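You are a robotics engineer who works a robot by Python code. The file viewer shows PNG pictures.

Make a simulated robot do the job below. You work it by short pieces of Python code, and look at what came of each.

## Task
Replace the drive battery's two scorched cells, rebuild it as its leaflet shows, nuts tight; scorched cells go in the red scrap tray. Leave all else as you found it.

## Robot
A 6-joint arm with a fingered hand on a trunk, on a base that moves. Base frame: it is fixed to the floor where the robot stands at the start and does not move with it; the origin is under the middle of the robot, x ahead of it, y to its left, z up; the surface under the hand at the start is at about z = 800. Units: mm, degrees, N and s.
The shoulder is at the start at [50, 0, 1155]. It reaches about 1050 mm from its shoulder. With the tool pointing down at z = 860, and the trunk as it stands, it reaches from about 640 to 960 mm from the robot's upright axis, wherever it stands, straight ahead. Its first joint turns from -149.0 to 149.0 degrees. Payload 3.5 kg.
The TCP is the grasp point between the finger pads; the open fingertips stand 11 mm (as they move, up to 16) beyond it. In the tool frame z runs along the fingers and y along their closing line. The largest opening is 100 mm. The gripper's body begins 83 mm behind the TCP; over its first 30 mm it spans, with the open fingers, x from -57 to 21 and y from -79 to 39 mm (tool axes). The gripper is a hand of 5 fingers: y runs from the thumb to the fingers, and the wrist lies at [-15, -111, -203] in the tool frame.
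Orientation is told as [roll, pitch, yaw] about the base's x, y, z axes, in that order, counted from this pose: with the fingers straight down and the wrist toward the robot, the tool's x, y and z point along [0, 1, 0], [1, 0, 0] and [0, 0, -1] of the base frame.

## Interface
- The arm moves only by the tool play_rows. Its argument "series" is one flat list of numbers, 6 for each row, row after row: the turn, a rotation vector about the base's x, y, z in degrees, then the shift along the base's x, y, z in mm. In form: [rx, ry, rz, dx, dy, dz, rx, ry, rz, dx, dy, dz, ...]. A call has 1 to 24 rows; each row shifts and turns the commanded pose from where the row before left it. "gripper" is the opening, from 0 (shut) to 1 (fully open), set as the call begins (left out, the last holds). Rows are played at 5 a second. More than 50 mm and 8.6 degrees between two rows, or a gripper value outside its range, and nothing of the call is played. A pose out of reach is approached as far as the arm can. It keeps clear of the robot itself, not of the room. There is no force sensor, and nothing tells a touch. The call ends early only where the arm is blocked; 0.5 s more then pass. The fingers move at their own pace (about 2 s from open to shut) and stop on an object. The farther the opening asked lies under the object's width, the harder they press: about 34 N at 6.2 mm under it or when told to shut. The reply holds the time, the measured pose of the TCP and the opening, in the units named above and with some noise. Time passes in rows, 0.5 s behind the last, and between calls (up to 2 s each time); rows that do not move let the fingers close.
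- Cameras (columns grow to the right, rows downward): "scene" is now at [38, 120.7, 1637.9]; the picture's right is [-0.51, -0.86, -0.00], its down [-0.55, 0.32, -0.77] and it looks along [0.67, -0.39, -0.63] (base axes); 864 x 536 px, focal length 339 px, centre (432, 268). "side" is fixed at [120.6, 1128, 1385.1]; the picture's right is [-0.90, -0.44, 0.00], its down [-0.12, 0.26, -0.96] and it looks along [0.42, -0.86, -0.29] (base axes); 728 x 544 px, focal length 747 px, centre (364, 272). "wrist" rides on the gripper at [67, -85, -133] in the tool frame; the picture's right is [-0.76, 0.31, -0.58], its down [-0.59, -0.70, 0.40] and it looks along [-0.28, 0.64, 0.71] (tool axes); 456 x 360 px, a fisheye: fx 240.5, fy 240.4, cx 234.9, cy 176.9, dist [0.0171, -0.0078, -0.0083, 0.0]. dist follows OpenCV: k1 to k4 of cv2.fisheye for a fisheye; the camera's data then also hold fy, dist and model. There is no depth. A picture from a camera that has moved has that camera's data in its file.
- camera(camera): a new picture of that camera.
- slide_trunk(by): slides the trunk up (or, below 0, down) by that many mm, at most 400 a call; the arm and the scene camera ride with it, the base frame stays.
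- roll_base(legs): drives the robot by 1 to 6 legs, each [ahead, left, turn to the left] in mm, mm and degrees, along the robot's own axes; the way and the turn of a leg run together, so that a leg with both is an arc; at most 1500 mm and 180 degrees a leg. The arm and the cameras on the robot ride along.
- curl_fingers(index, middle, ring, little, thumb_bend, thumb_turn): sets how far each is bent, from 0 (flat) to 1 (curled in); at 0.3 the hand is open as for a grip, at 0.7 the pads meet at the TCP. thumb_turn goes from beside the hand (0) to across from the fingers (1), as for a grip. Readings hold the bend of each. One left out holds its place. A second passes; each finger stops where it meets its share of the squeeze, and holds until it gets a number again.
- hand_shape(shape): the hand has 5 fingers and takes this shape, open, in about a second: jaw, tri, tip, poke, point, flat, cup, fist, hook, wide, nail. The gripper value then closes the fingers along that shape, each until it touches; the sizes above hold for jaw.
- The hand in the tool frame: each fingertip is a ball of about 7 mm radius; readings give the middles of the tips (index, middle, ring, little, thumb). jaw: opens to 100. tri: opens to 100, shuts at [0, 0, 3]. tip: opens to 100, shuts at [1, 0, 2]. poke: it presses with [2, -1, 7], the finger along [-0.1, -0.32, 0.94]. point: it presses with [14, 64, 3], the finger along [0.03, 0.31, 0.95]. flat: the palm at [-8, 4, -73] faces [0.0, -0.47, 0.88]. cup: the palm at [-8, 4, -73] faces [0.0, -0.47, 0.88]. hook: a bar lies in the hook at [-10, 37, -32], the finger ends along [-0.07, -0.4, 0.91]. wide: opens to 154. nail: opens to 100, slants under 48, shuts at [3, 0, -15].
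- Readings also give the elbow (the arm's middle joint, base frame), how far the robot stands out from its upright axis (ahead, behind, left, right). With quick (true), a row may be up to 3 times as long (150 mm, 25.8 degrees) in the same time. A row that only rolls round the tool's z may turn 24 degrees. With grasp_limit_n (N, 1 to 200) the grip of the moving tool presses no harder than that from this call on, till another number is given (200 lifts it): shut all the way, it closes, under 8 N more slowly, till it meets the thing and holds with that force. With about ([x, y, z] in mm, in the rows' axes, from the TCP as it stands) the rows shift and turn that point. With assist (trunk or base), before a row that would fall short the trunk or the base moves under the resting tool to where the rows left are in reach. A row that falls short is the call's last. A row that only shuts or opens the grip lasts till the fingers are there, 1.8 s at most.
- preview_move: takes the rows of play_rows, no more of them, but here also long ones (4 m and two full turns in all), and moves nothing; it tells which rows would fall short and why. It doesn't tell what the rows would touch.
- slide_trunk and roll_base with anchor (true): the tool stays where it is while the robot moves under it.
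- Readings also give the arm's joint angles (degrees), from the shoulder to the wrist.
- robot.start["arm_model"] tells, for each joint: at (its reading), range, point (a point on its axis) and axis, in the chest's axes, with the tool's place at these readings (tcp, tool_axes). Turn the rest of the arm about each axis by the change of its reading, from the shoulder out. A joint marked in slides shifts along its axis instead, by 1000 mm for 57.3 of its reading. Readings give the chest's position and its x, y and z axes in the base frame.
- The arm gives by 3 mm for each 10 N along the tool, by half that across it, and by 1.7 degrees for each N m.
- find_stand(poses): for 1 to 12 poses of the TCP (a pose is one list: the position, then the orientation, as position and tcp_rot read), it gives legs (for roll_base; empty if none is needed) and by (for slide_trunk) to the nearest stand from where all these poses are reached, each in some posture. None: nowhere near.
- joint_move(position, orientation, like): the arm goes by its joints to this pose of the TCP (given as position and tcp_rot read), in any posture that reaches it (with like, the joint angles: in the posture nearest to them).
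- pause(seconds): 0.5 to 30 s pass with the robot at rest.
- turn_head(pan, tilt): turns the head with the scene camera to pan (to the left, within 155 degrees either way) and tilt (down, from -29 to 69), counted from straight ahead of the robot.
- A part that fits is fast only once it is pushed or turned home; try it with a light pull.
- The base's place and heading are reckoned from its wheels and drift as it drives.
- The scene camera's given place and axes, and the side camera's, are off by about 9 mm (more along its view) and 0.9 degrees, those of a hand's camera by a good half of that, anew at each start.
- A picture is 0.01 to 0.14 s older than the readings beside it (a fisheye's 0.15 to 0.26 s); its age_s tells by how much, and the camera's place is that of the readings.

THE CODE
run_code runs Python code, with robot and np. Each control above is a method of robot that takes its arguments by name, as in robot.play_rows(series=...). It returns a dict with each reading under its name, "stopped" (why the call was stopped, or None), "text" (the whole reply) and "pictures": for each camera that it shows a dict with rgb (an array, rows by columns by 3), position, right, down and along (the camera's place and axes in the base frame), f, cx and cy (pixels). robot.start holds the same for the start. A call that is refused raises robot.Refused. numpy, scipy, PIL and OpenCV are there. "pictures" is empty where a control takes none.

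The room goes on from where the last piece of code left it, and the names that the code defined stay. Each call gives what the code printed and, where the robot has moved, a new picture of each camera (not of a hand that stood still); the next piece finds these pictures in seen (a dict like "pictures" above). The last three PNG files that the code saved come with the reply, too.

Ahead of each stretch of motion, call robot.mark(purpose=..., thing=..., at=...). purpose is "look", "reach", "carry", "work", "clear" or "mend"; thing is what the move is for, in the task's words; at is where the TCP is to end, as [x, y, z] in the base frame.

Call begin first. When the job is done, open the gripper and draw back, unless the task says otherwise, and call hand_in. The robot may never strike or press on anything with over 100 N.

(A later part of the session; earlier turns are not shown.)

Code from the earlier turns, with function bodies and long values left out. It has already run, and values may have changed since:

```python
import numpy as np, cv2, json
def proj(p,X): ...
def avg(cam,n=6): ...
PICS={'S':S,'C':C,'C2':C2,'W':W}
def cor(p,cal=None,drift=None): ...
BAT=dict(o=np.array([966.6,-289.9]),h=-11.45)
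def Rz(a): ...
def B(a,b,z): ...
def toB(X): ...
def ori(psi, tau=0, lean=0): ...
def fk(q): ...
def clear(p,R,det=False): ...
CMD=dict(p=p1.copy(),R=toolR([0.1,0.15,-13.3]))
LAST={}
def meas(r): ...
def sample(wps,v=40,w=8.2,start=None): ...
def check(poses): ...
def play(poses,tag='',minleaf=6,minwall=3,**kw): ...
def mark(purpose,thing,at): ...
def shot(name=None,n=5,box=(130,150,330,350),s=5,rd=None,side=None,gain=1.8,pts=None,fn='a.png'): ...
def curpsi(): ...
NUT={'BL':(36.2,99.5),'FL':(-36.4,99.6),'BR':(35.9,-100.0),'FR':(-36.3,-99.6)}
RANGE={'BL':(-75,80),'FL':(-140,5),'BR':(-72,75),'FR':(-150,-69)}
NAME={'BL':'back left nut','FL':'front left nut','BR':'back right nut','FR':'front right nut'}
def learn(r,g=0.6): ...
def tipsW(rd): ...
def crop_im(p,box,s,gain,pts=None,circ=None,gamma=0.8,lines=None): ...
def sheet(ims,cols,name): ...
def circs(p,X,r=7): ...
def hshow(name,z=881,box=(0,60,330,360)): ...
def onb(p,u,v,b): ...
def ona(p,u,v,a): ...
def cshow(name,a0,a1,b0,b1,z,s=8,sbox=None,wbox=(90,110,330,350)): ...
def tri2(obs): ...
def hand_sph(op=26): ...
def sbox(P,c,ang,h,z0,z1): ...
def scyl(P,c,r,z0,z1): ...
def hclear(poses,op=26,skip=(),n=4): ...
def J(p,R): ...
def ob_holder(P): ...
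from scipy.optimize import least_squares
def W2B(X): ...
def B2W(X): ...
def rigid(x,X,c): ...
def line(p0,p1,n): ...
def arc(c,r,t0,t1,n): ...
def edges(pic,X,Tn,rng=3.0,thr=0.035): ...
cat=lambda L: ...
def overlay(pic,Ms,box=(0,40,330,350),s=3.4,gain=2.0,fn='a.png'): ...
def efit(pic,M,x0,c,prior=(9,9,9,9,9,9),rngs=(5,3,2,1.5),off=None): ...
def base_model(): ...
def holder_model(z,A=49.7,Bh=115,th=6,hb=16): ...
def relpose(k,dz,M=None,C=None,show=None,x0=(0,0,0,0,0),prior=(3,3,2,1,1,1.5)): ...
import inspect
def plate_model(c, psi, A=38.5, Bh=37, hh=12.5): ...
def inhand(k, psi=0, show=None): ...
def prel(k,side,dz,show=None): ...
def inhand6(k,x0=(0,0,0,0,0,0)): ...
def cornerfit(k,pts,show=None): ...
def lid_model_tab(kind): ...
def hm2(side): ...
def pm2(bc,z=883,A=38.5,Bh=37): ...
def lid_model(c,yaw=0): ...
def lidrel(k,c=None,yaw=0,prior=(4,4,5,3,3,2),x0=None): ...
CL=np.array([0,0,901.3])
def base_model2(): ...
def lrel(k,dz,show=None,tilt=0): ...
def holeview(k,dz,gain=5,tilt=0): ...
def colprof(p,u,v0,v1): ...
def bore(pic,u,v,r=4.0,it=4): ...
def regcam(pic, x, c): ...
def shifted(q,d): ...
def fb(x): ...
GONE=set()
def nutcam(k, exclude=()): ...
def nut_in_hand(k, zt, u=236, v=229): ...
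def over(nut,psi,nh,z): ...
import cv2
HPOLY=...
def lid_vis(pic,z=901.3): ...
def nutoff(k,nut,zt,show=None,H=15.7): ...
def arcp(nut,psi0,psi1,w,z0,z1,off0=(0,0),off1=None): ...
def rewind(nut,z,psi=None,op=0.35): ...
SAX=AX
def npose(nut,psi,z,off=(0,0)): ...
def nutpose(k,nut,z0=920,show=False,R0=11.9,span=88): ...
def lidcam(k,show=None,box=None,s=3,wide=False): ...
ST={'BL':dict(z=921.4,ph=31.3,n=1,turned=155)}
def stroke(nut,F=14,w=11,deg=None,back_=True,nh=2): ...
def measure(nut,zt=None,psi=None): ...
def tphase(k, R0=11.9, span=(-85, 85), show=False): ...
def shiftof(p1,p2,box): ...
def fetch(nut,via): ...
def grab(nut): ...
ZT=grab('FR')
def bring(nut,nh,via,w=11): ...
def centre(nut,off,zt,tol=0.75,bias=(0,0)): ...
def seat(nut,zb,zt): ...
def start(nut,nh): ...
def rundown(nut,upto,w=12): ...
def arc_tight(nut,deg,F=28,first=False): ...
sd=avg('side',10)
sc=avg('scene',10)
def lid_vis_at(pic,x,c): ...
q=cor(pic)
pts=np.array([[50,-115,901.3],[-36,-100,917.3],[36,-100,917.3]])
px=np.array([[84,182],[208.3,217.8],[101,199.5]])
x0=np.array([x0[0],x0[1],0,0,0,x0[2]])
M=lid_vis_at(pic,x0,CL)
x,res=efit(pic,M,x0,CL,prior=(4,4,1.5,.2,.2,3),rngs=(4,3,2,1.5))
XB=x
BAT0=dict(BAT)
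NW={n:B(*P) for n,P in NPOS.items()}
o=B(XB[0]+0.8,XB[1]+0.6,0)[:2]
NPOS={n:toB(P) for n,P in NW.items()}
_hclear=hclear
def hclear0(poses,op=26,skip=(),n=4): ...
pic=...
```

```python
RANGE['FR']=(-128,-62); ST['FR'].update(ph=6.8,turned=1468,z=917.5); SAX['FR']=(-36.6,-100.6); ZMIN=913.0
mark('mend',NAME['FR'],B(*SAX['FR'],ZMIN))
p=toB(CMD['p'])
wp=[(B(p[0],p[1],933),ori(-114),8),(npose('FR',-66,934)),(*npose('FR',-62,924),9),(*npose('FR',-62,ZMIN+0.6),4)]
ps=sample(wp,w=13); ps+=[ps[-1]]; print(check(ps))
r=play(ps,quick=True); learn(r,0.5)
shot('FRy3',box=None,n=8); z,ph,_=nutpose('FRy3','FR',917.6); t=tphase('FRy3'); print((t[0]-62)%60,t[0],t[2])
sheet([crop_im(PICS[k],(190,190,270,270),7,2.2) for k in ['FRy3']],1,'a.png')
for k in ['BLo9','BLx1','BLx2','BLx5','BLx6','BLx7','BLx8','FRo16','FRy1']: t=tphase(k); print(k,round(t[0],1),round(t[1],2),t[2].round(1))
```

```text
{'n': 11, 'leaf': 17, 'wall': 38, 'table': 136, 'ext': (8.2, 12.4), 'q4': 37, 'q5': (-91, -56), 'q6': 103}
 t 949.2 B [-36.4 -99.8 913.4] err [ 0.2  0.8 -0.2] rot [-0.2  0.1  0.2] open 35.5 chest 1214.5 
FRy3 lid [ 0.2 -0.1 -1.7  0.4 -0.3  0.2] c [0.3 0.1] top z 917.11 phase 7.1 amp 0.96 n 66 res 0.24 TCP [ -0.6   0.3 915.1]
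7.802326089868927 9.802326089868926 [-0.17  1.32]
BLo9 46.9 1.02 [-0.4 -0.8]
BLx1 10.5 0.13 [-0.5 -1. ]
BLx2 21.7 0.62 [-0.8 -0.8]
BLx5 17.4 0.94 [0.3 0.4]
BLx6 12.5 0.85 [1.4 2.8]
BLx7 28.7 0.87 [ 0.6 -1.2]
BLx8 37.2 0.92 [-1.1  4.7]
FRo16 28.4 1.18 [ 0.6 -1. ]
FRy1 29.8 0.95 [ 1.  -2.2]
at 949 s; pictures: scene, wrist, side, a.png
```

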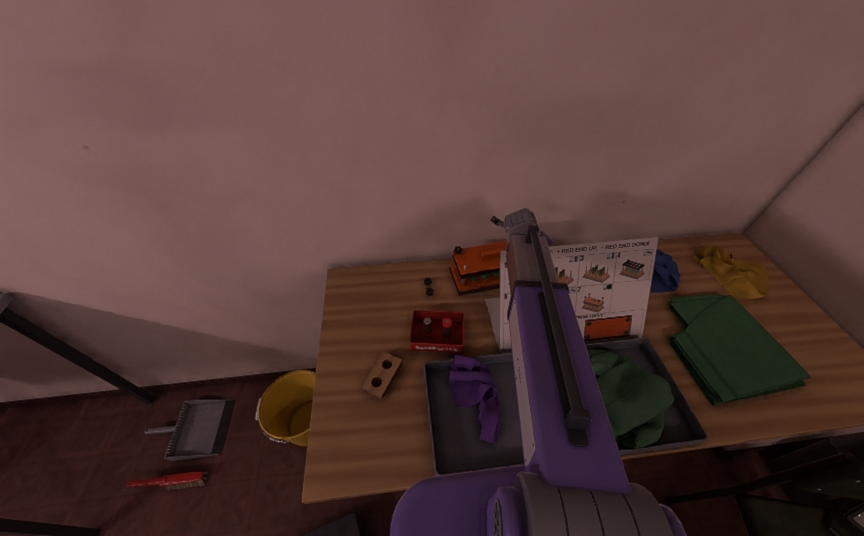

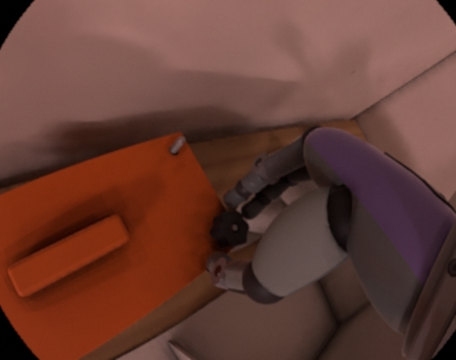

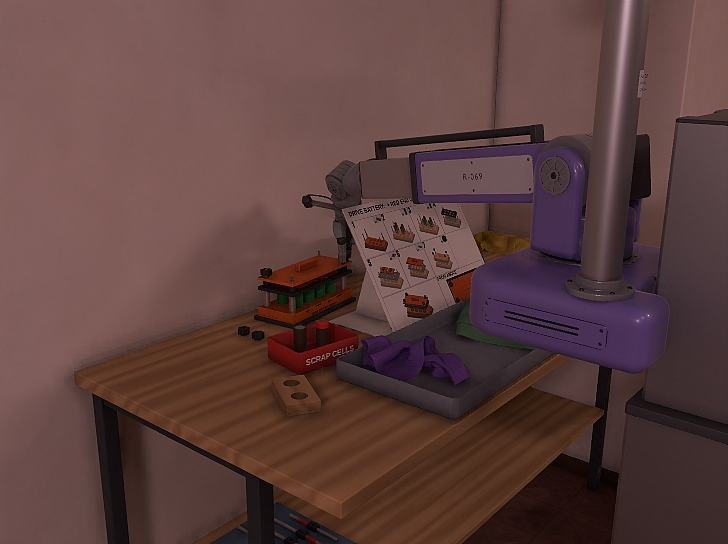

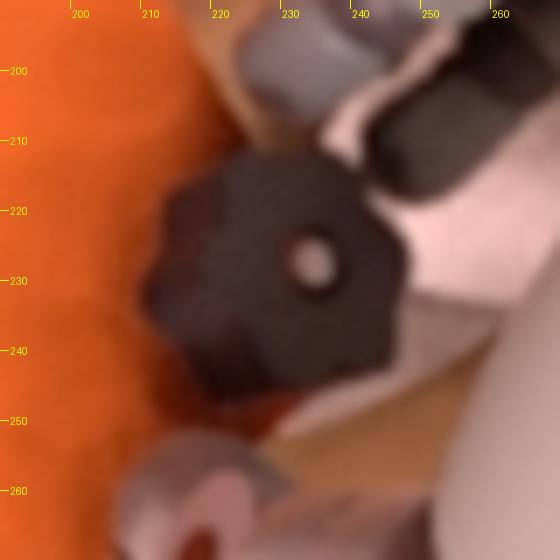

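```python
ZMIN=912.5
def thumbx(k):
    rd=PICS[k]['rd']; f=rd['fingertips']; return f[4][0]-(f[0][0]+f[1][0])/2,(f[0][1]+f[1][1])/2-f[4][1]
ks=[]
for i in range(3):
    slip,op,k=arc_tight('FR',22,F=22,first=i==0); ks.append(k); tx,gap=thumbx(k); print('      thumb shear',round(tx,1),'gap',round(gap,1))
    if slip>13 or tx<-6 or gap<27.5: break
sheet([crop_im(PICS[k],(190,185,280,275),6,2.2) for k in ks],3,'a.png')
```

```text
tight t 951.3 B [ -42.  -102.   911.9] err [-5.4 -1.4 -0.6] rot [-0.2  0.3  0.5] open 3.4 chest 1215.2 
   == FRx3 psi -84 phase 27.5 amp 1.63 slip 42.7 turned 1447 open 3.4 [[10.2, 11.8, 3.2], [-8.9, 0.9, -0.2]] [-7.8, -5.8, 0.5]
      thumb shear -8.4 gap 12.2
at 951 s; pictures: scene, wrist, side, a.png
```

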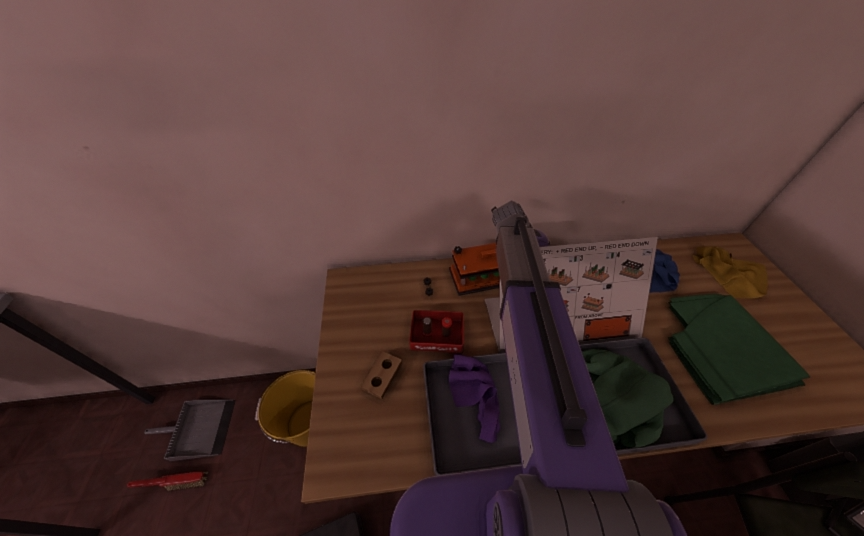

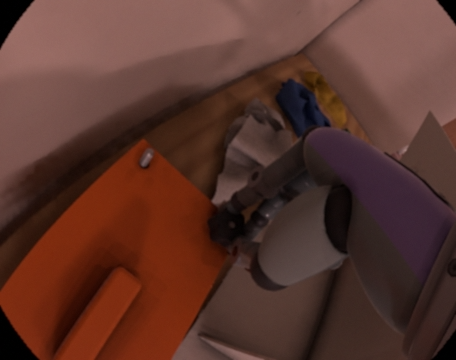

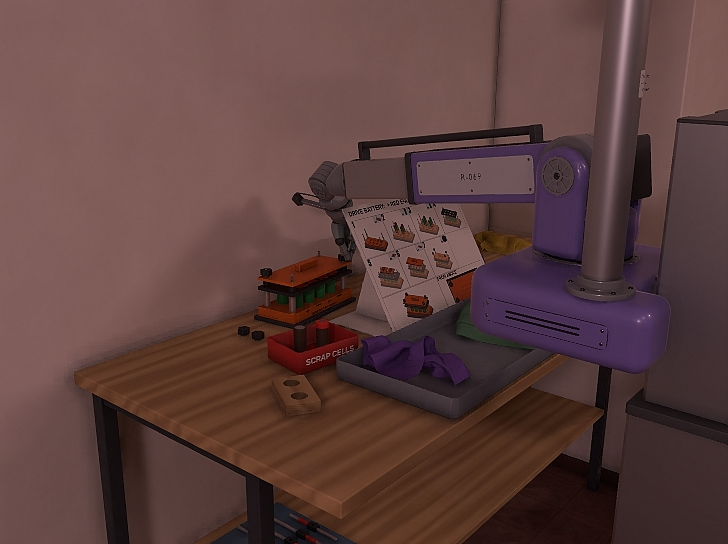

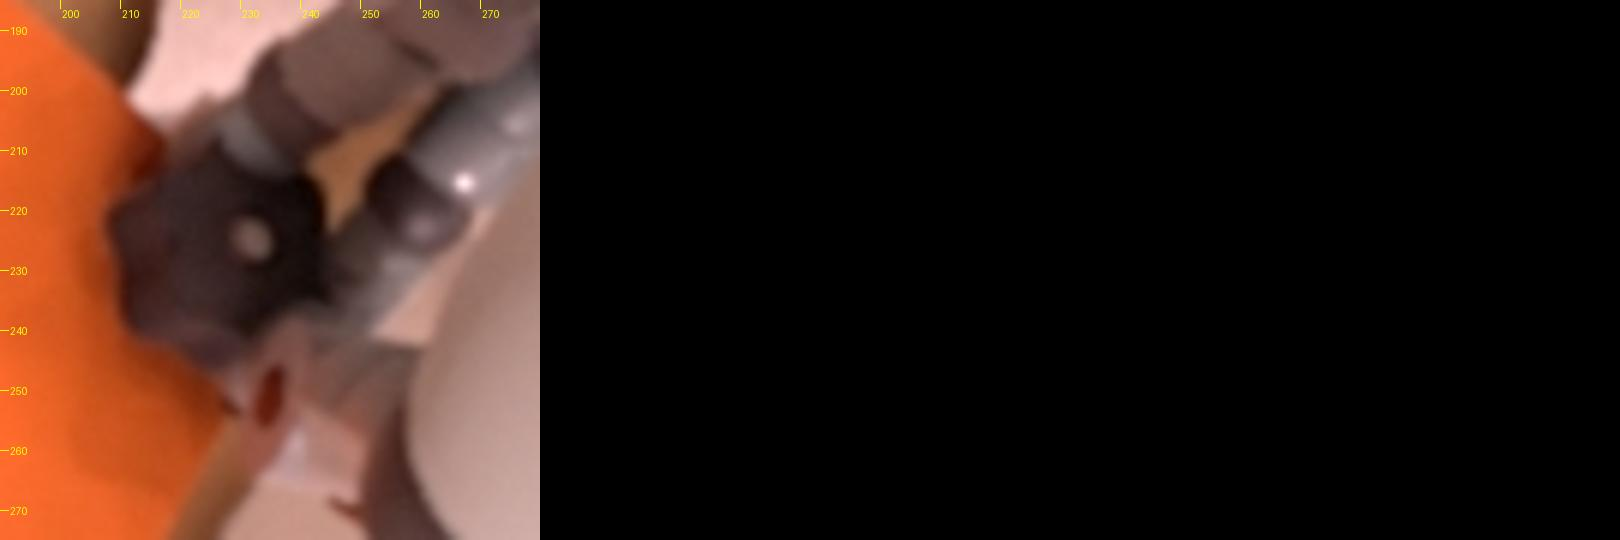

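```python
sd=avg('side',8)
for box in [(252,298,285,325),(280,300,300,330),(335,275,358,310)]: print(shiftof(PICS['SDy2'],sd,box))
x,c,res=lidcam('FRx3','b.png',box=(0,120,300,360),s=3.5); print(x,res)
z,ph,im=nutpose('FRx3','FR',917.4,show=True)
sheet([im,crop_im(PICS['FRx3'],(200,195,270,265),7,4)],2,'a.png')
```

```text
(array([ 0.  , -0.03], dtype=float32), 0.997)
(array([0.05, 0.01], dtype=float32), 0.99)
(array([-0.12,  0.01], dtype=float32), 0.972)
[-2.44 -0.24  0.43 -0.25 -0.02  0.06] 0.06064758172241229
FRx3 lid [-2.4 -0.2  0.4 -0.3 -0.   0.1] c [-1.6  0. ] top z 915.65 phase 27.5 amp 1.62 n 54 res 0.36 TCP [ -3.6  -1.7 911.5]
at 951 s; pictures: b.png, a.png
```

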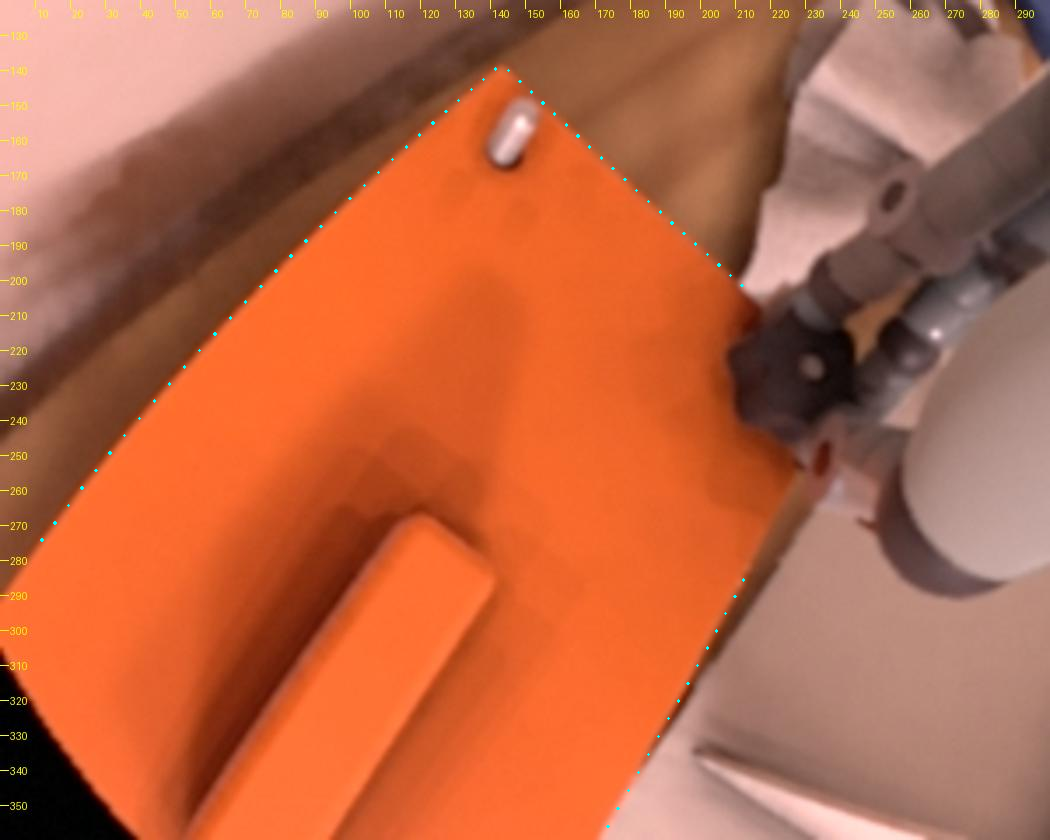

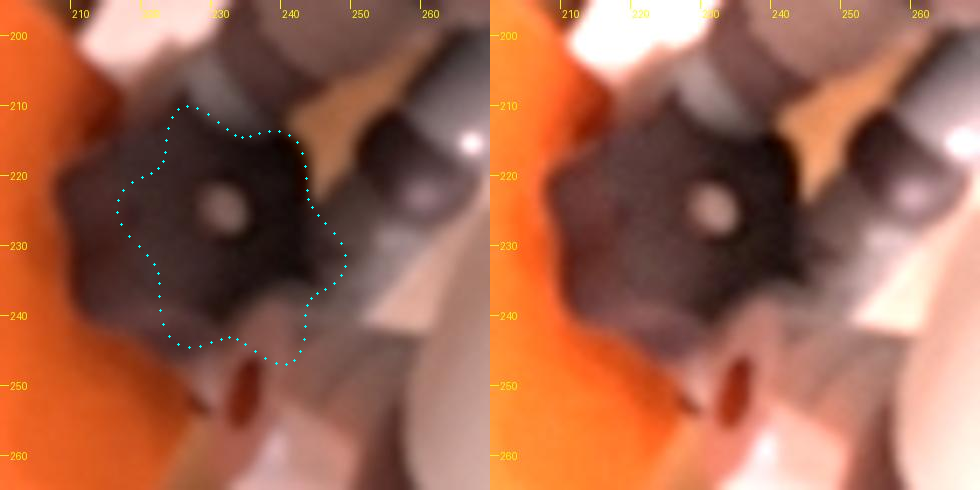

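```python
mark('mend',NAME['FR'],B(*SAX['FR'],914))
a,b=SAX['FR']; R=CMD['R'].copy()
ps=[(B(a-da,b-db,z),R) for da,db,z in [(3,1,912.8),(5,1.4,913.3),(5,1.4,914),(5,1.4,914),(3,1,914),(0,0,914),(0,0,914)]]
r=play(ps,gripper=0.35,tag='open'); learn(r,0.5); print(r['fingertips'])
shot('FRy4',box=None,n=8); z,ph,_=nutpose('FRy4','FR',917.4); t=tphase('FRy4'); print((t[0]+curpsi())%60,t[0],t[2])
sheet([crop_im(PICS[k],(190,190,270,270),7,2.2) for k in ['FRy3','FRy4']],2,'a.png')
```

```text
open t 952.8 B [ -37.5 -101.6  913.1] err [-0.9 -1.  -0.9] rot [-0.3  0.3  0.7] open 35.6 chest 1215.3 
[[9.2, 25.0, 3.6], [-8.7, 23.8, 4.9], [-24.0, -17.1, -41.3], [-33.5, -15.1, -49.0], [0.2, -25.4, 3.1]]
FRy4 lid [ 0.3 -0.   0.1 -0.2  0.   0.2] c [ 1.3 -0. ] top z 917.34 phase 5.6 amp 0.98 n 72 res 0.11 TCP [ -1.8  -1.5 913. ]
4.908400430551239 28.908400430551243 [-0.25  2.47]
at 953 s; pictures: scene, wrist, side, a.png
```

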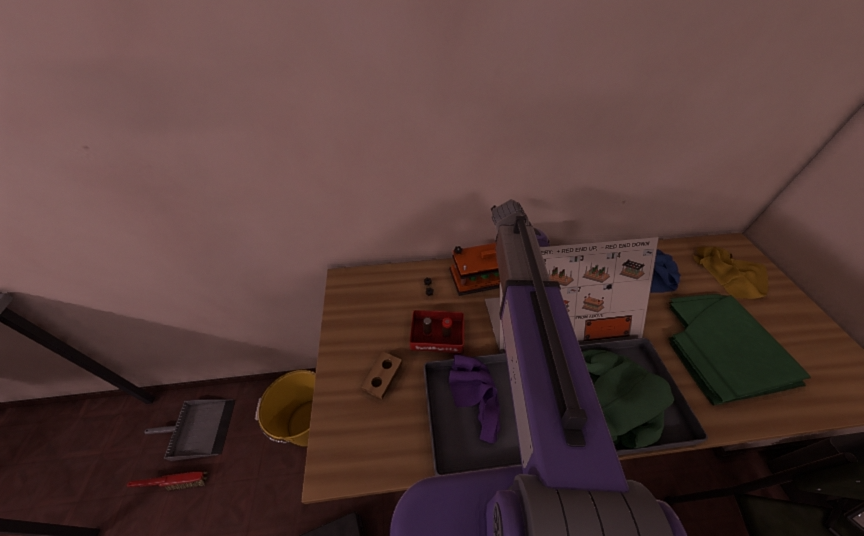

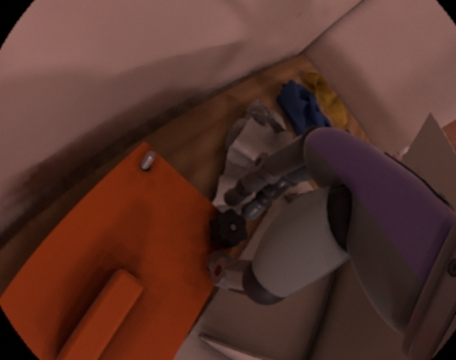

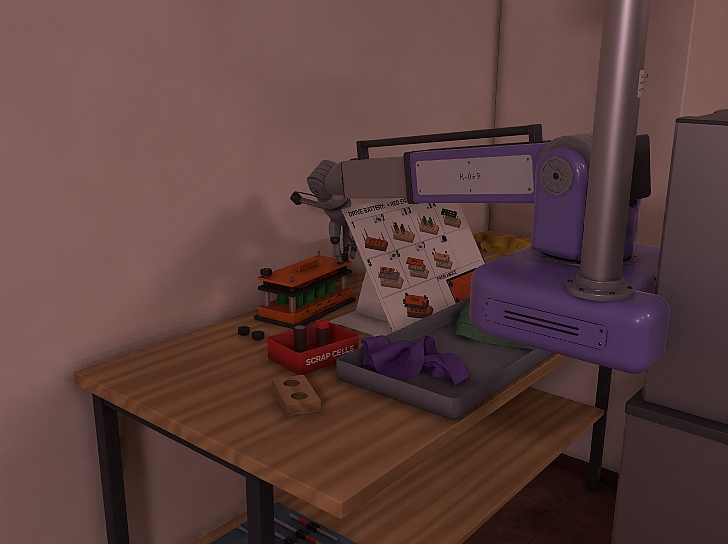

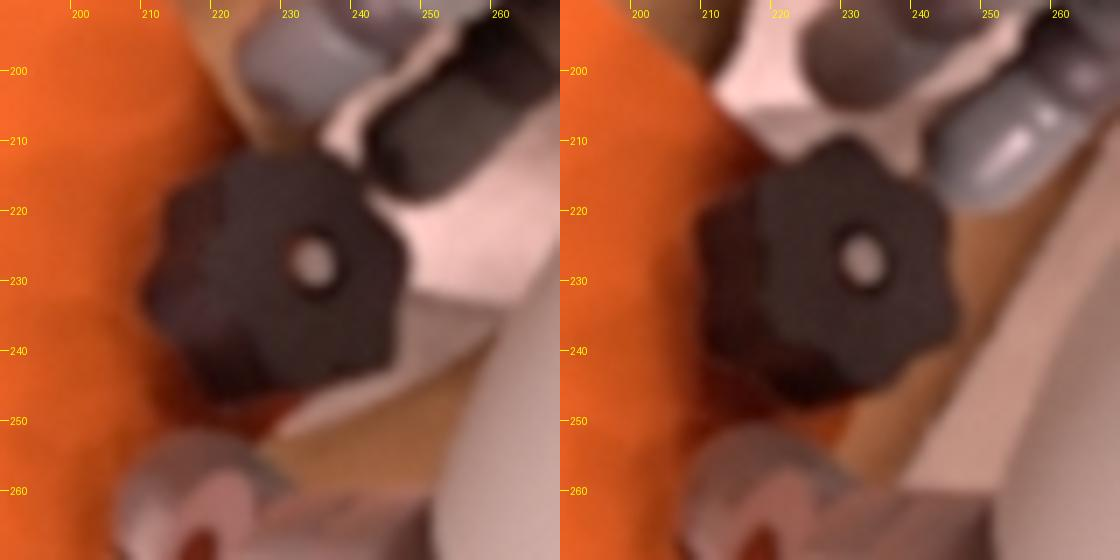

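```python
SAX['FR']=(-34.8,-100.1); ST['FR'].update(ph=5.4,turned=1470); ZMIN=913.3
def nudge(nut,deg,F=24,first=False,ox=-2.0,ox1=None):
    s=ST[nut]; psi0=curpsi(); psi1=max(RANGE[nut][0],psi0-deg); z=ZMIN; ox1=ox if ox1 is None else ox1
    if first: play([npose(nut,psi0,z,(ox*0.6,0)),npose(nut,psi0,z,(ox,0))],tag='set')
    ps=([npose(nut,psi0,z,(ox,0))]*3 if first else [])+arcp(nut,psi0,psi1,6,z,z,(ox,0),(ox1,0)); ps=ps+[ps[-1]]
    r=play(ps,gripper=0.05,grasp_limit_n=F,tag='tight'); s['m']=s.get('m',0)+1; k='%sx%d'%(nut,s['m']); shot(k,box=None,n=5)
    t=tphase(k); ph=(t[0]+psi1)%60; adv=(s['ph']-ph+15)%60-15; tx,gap=thumbx(k)
    s['turned']+=adv; s['ph']=ph
    print('   ==',k,'psi',round(psi1),'phase',round(ph,1),'amp',round(t[1],2),'nut at',t[2].round(1),'advance',round(adv,1),'turned',round(s['turned']),'shear',round(tx,1),'gap',round(gap,1),r['fingertips'][:2],r['fingertips'][4]); return adv,tx,gap,k
mark('work',NAME['FR'],B(*SAX['FR'],ZMIN))
adv,tx,gap,k=nudge('FR',12,first=True)
sheet([crop_im(PICS[k_],(190,185,280,275),7,2.5) for k_ in ['FRy4',k]],2,'a.png')
```

```text
set t 953.5 B [-32.7 -99.9 914. ] err [ 0.1 -0.   0.7] rot [-0.3  0.3  0.7] open 35.6 chest 1215.3 
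tight t 955.9 B [ -31.1 -100.8  913. ] err [ 1.8 -0.5 -0.3] rot [-0.5  0.2  0.4] open 13.0 chest 1214.5 
   == FRx4 psi -96 phase 4.2 amp 0.08 nut at [-0.3 -4. ] advance 1.2 turned 1471 shear 0.5 gap 24.2 [[7.6, 11.6, 3.4], [-11.2, 12.2, 3.4]] [-1.3, -12.3, 1.5]
at 956 s; pictures: scene, wrist, side, a.png
```

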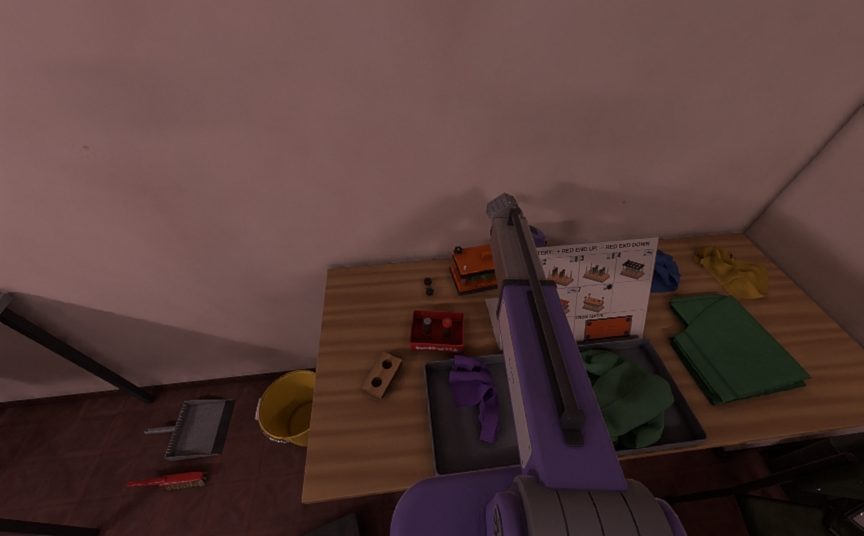

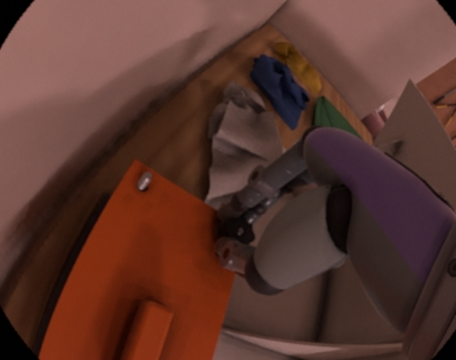

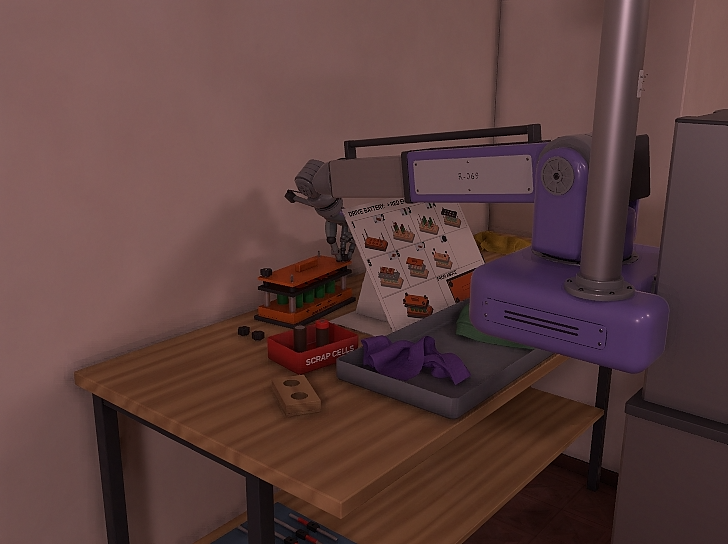

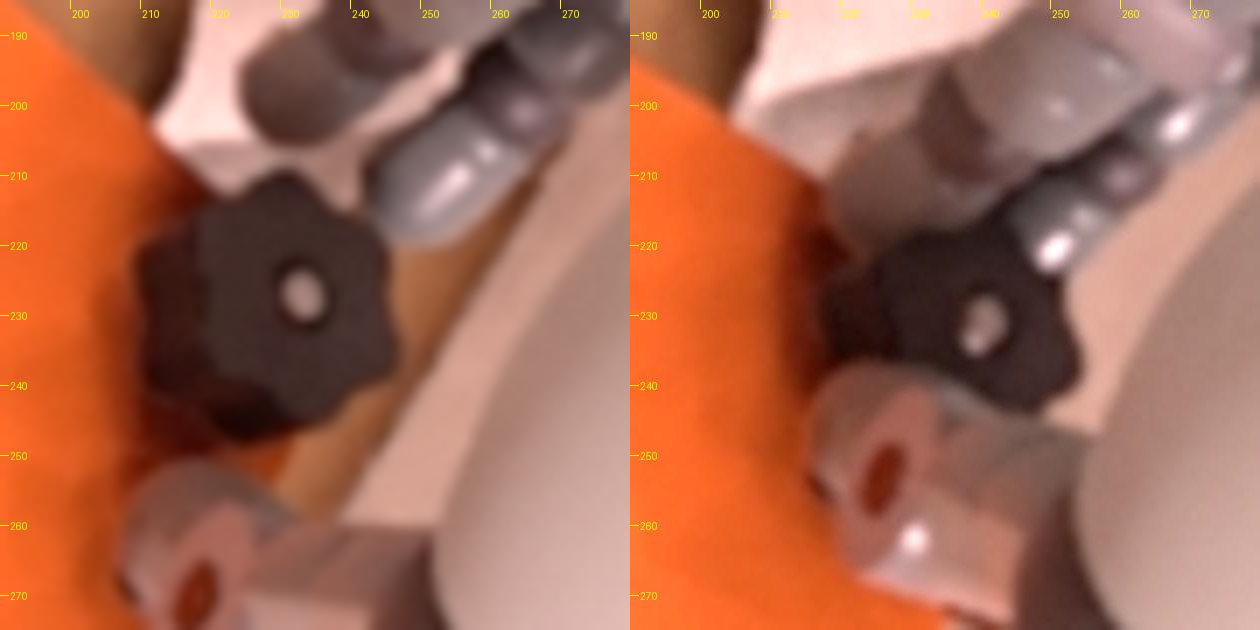

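```python
ks=[]
for i in range(3):
    adv,tx,gap,k=nudge('FR',10); ks.append(k)
    if tx<-5 or gap<22: break
sheet([crop_im(PICS[k_],(195,190,275,270),7,2.5) for k_ in ks],3,'a.png')
```

```text
tight t 957.0 B [ -30.8 -101.9  914. ] err [ 2.  -1.2  0.7] rot [-0.2  0.1  0.8] open 11.1 chest 1214.5 
   == FRx5 psi -106 phase 3.2 amp 0.49 nut at [ 0.2 -4.3] advance 1.0 turned 1472 shear 3.4 gap 24.3 [[7.6, 11.6, 3.4], [-13.1, 12.6, 3.5]] [0.6, -12.2, 1.1]
tight t 957.8 B [ -30.4 -101.8  914.6] err [ 2.6 -0.8  1.3] rot [-0.5  0.2  0.8] open 10.9 chest 1214.5 
   == FRx6 psi -116 phase 6.5 amp 2.4 nut at [3.2 2.1] advance -3.3 turned 1469 shear 1.4 gap 24.5 [[7.9, 10.3, 2.2], [-13.1, 12.6, 3.5]] [-1.2, -13.1, 1.7]
tight t 958.7 B [ -30.8 -102.3  914.4] err [ 2.4 -1.   1.1] rot [-0.3  0.2  0.9] open 10.3 chest 1214.3 
   == FRx7 psi -126 phase 1.2 amp 1.4 nut at [1.2 0.6] advance 5.3 turned 1474 shear 0.4 gap 24.4 [[7.9, 10.3, 2.2], [-13.1, 12.6, 3.5]] [-2.2, -13.0, 2.5]
at 959 s; pictures: scene, wrist, side, a.png
```

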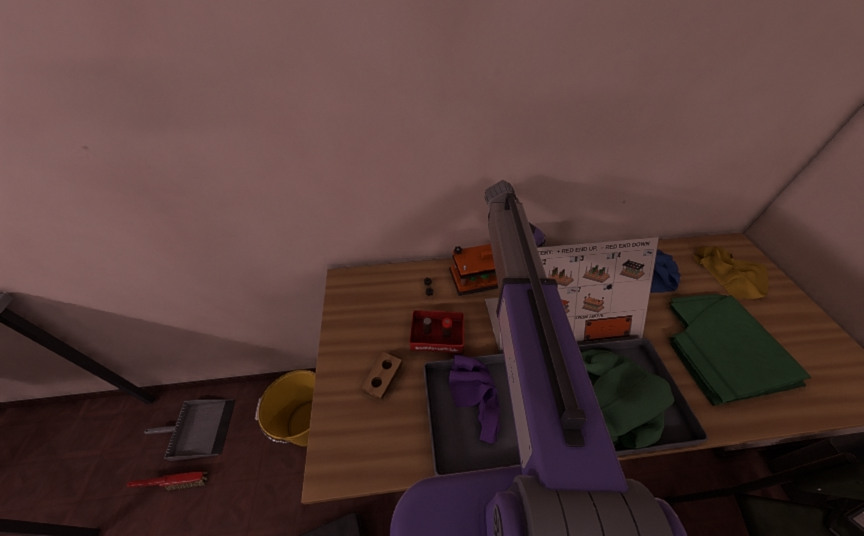

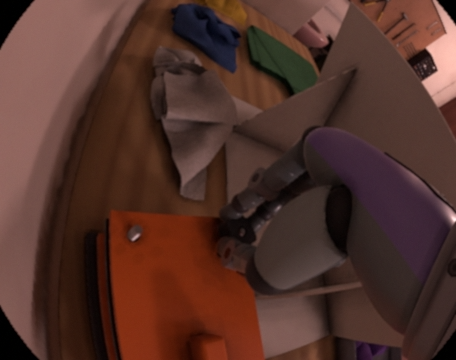

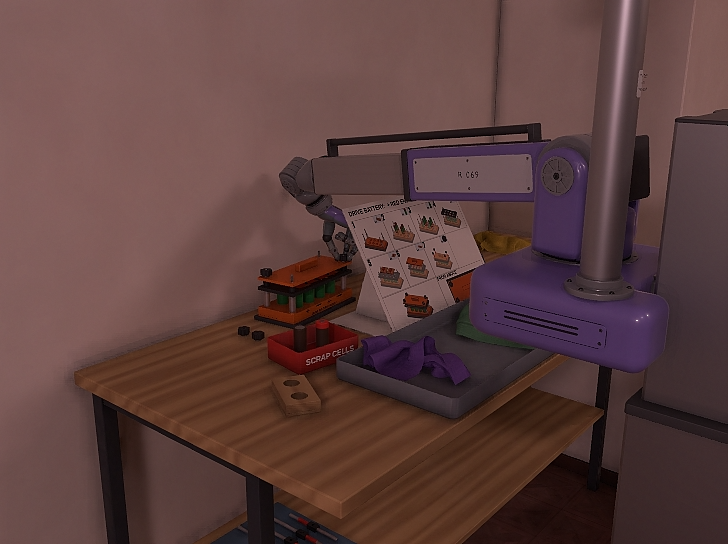

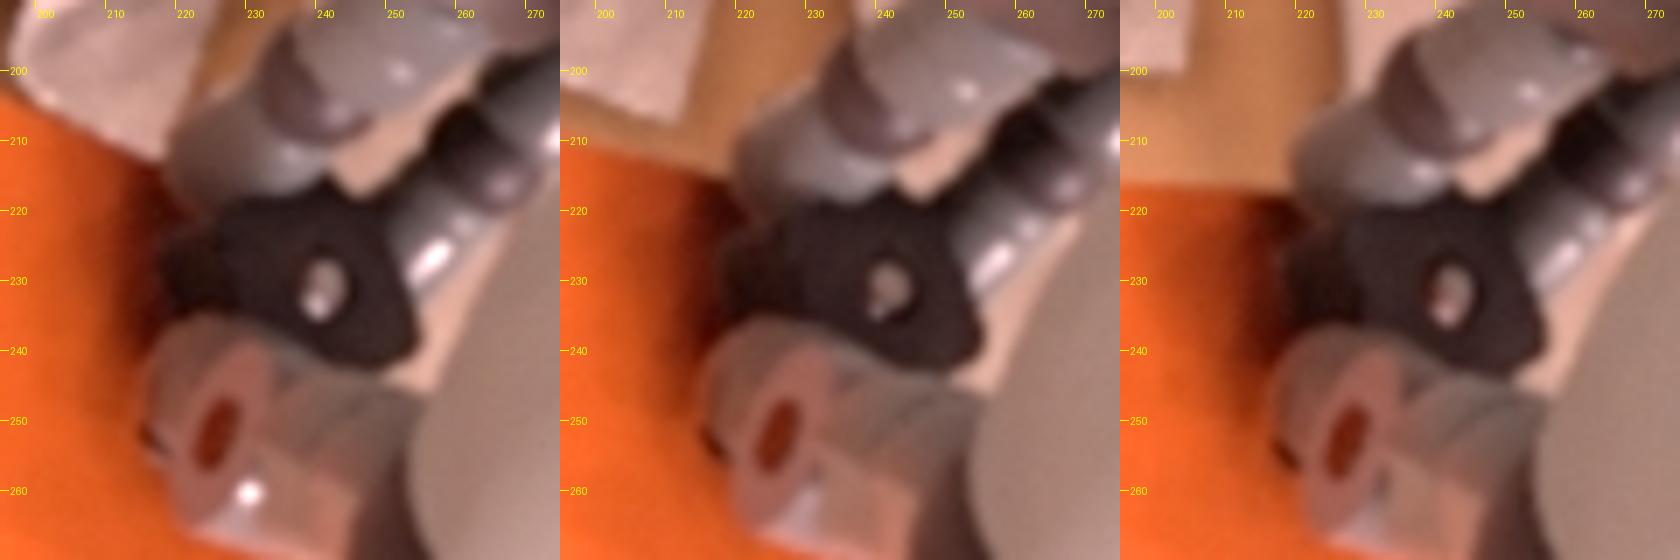

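```python
def unwind(nut,psi,ox=-2.0):
    psi0=curpsi(); z=ZMIN+0.6
    ps=[npose(nut,psi0,ZMIN+0.3,(ox,0))]*2+arcp(nut,psi0,psi,15,z,z,(ox*0.5,0),(ox*0.5,0)); ps+=[ps[-1]]
    r=play(ps,gripper=0.35,quick=True,tag='back'); learn(r,0.4); s=ST[nut]; s['y']=s.get('y',10)+1; k='%sy%d'%(nut,s['y'])
    shot(k,box=None,n=8); z,ph,_=nutpose(k,nut,917.4); t=tphase(k); print('   phase',round((t[0]+psi)%60,1),'in hand',round(t[0],1),'nut at',t[2].round(1)); return k,ph
k,ph=unwind('FR',-64)
sheet([crop_im(PICS[k_],(190,190,270,270),7,2.2) for k_ in ['FRy3',k]],2,'a.png')
```

```text
back t 961.8 B [-32.8 -99.9 915.4] err [ 1.1 -0.2  1.5] rot [-0.6  0.4  0.6] open 36.9 chest 1213.5 
FRy11 lid [ 0.4 -1.8  0.   0.3 -0.3  2.1] c [ 0.3 -0. ] top z 917.08 phase 34.1 amp 1.0 n 68 res 0.11 TCP [  2.8   1.9 915.4]
   phase 35.4 in hand 39.4 nut at [-0.3 -2.3]
at 962 s; pictures: scene, wrist, side, a.png
```

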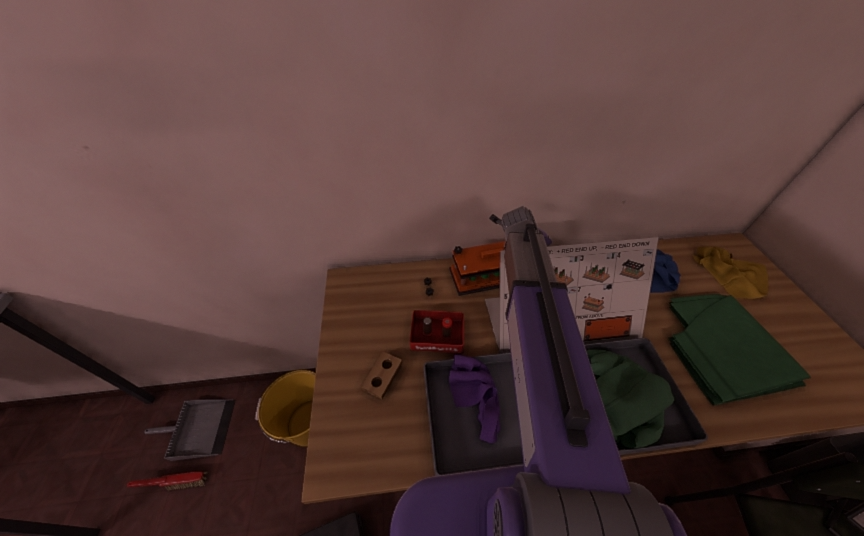

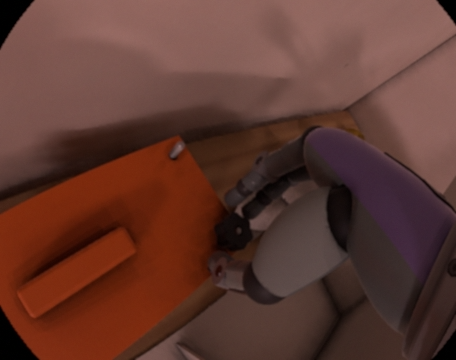

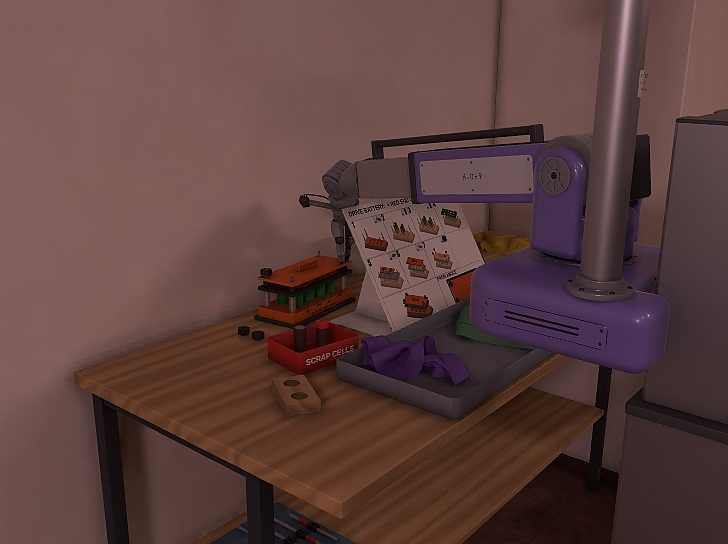

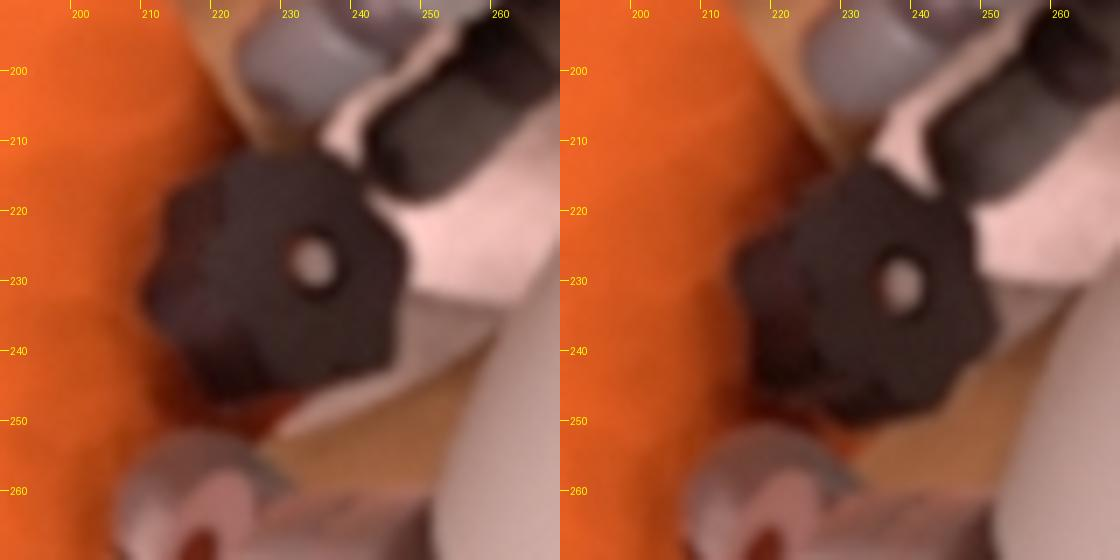

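```python
ST['FR'].update(ph=34.5,turned=1501)
print(ST,SAX,RANGE,ZMIN,ZT,NPOS,GONE,NUT)
```

```text
{'BL': {'z': np.float64(917.618904335071), 'ph': np.float64(28.165648599719912), 'n': 9, 'turned': np.float64(1538.13435140028), 'tips': [[8.8, 15.1, 3.3], [-8.8, 15.5, 2.7], [-23.4, -20.1, -55.0], [-31.4, -16.4, -62.1], [0.2, -16.8, 1.8]], 'm': 8}, 'FR': {'z': 917.5, 'ph': 34.5, 'n': 16, 'turned': 1501, 'tips': [[8.2, 12.1, 3.1], [-9.5, 10.5, 1.9], [-22.7, -19.4, -55.9], [-32.2, -17.9, -62.7], [-1.8, -14.1, 2.2]], 'm': 7, 'y': 11}} {'BL': (35.8, 99.5), 'FL': (-36.4, 99.6), 'BR': (35.2, -100.3), 'FR': (-34.8, -100.1)} {'BL': (-75, 80), 'FL': (-140, 5), 'BR': (-72, 75), 'FR': (-128, -62)} 913.3 -4.260113558285752 {'BL': array([ 54.29, 202.41, 817.46]), 'FL': array([ 13.92, 204.47, 817.46]), 'BR': array([-28.6 , 207.83, 817.46]), 'FR': array([-69.19, 212.16, 817.46])} {'BL', 'FR'} {'BL': (36.2, 99.5), 'FL': (-36.4, 99.6), 'BR': (35.2, -100.3), 'FR': (-37.4, -99.6)}
at 962 s; pictures: none, as the robot has not moved
```

```python
shot('now',box=(150,150,320,320),s=5,gain=2.2,side=(200,220,420,380))
print(LAST['position'],LAST['tcp_rot'],LAST['fingertips'],LAST.get('joints'))
```

```text
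[928.9, -391.3, 915.4] [-0.6, -0.4, -70.0] [[8.9, 25.8, 3.6], [-8.9, 25.2, 4.0], [-23.1, -16.9, -41.0], [-33.6, -15.7, -49.3], [0.1, -25.5, 3.6]] None
at 962 s; pictures: a.png, c.png
```

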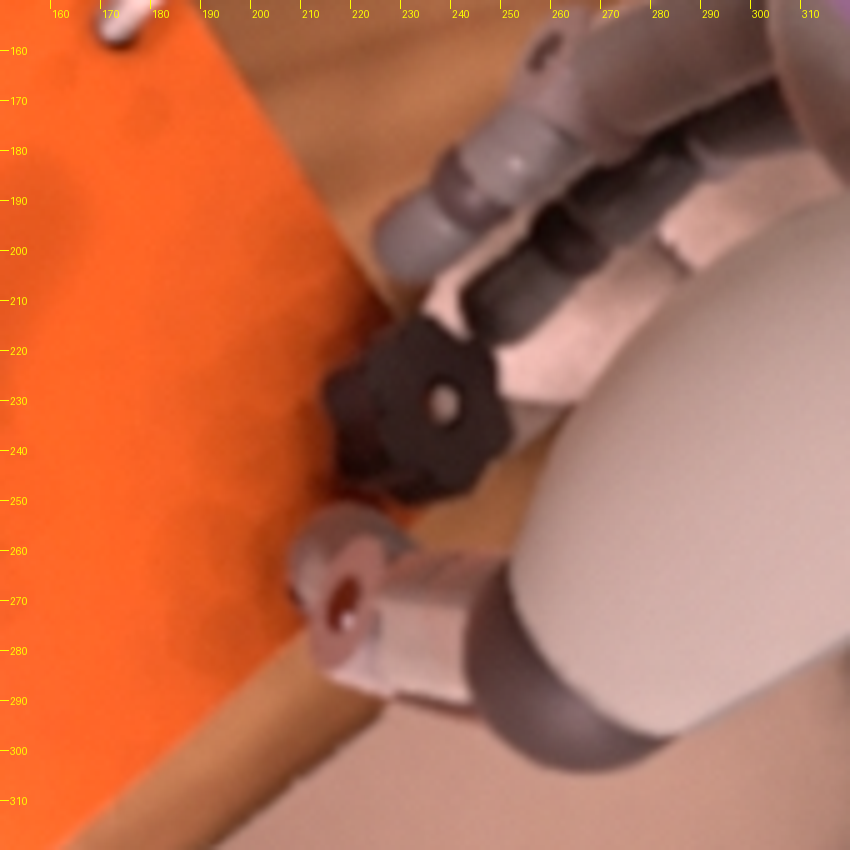

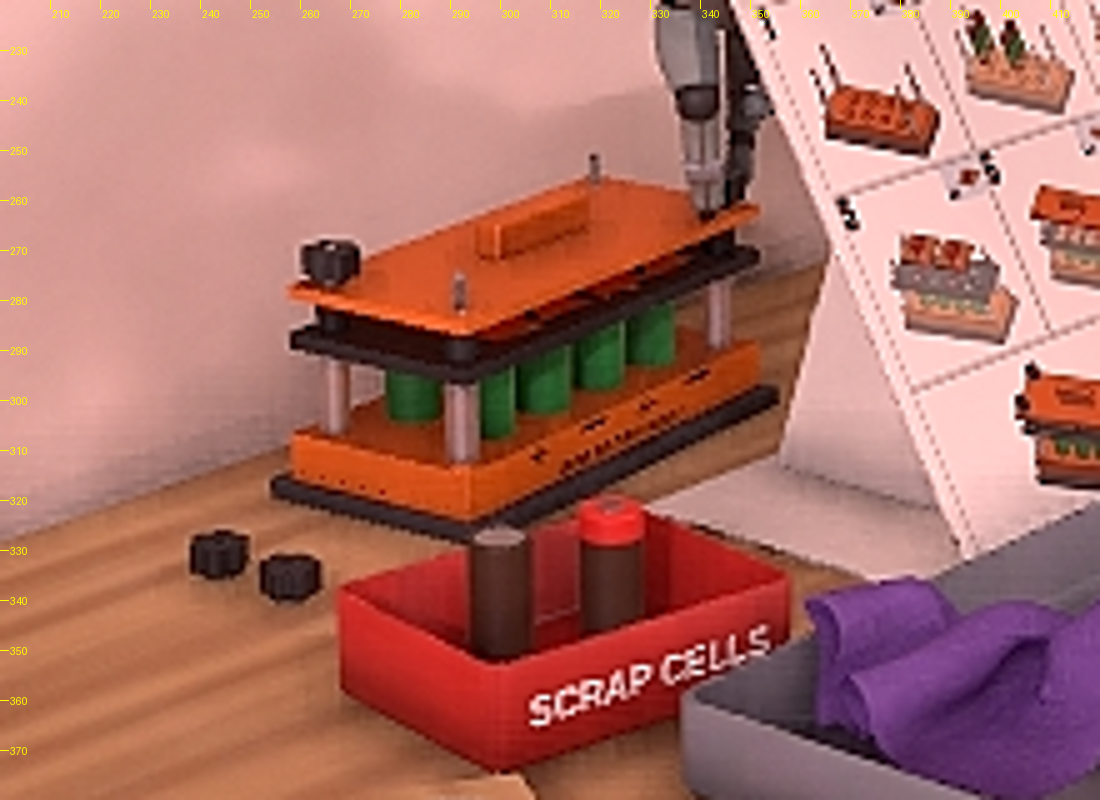

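```python
mark('work','front right nut',B(*SAX['FR'],913.3))
res=nudge('FR',12,first=True)
k=res[3]
sheet([crop_im(PICS[x],(195,185,285,285),7,2.5) for x in ('now',k)],2,'a.png')
```

```text
set t 962.3 B [-33.9 -97.6 914.9] err [-0.9  1.6  1.6] rot [-0.4  0.2  0.4] open 36.9 chest 1213.6 
tight t 964.9 B [-28.2 -99.3 914.6] err [4.6 0.3 1.3] rot [-0.5  0.1  0.6] open 3.8 chest 1214.7 
   == FRx8 psi -76 phase 42.6 amp 1.83 nut at [3.3 0.8] advance -8.1 turned 1493 shear 4.4 gap 8.2 [[8.0, 7.1, 1.7], [-5.6, 12.1, 3.6]] [5.6, 1.4, -2.4]
at 965 s; pictures: scene, wrist, side, a.png
```

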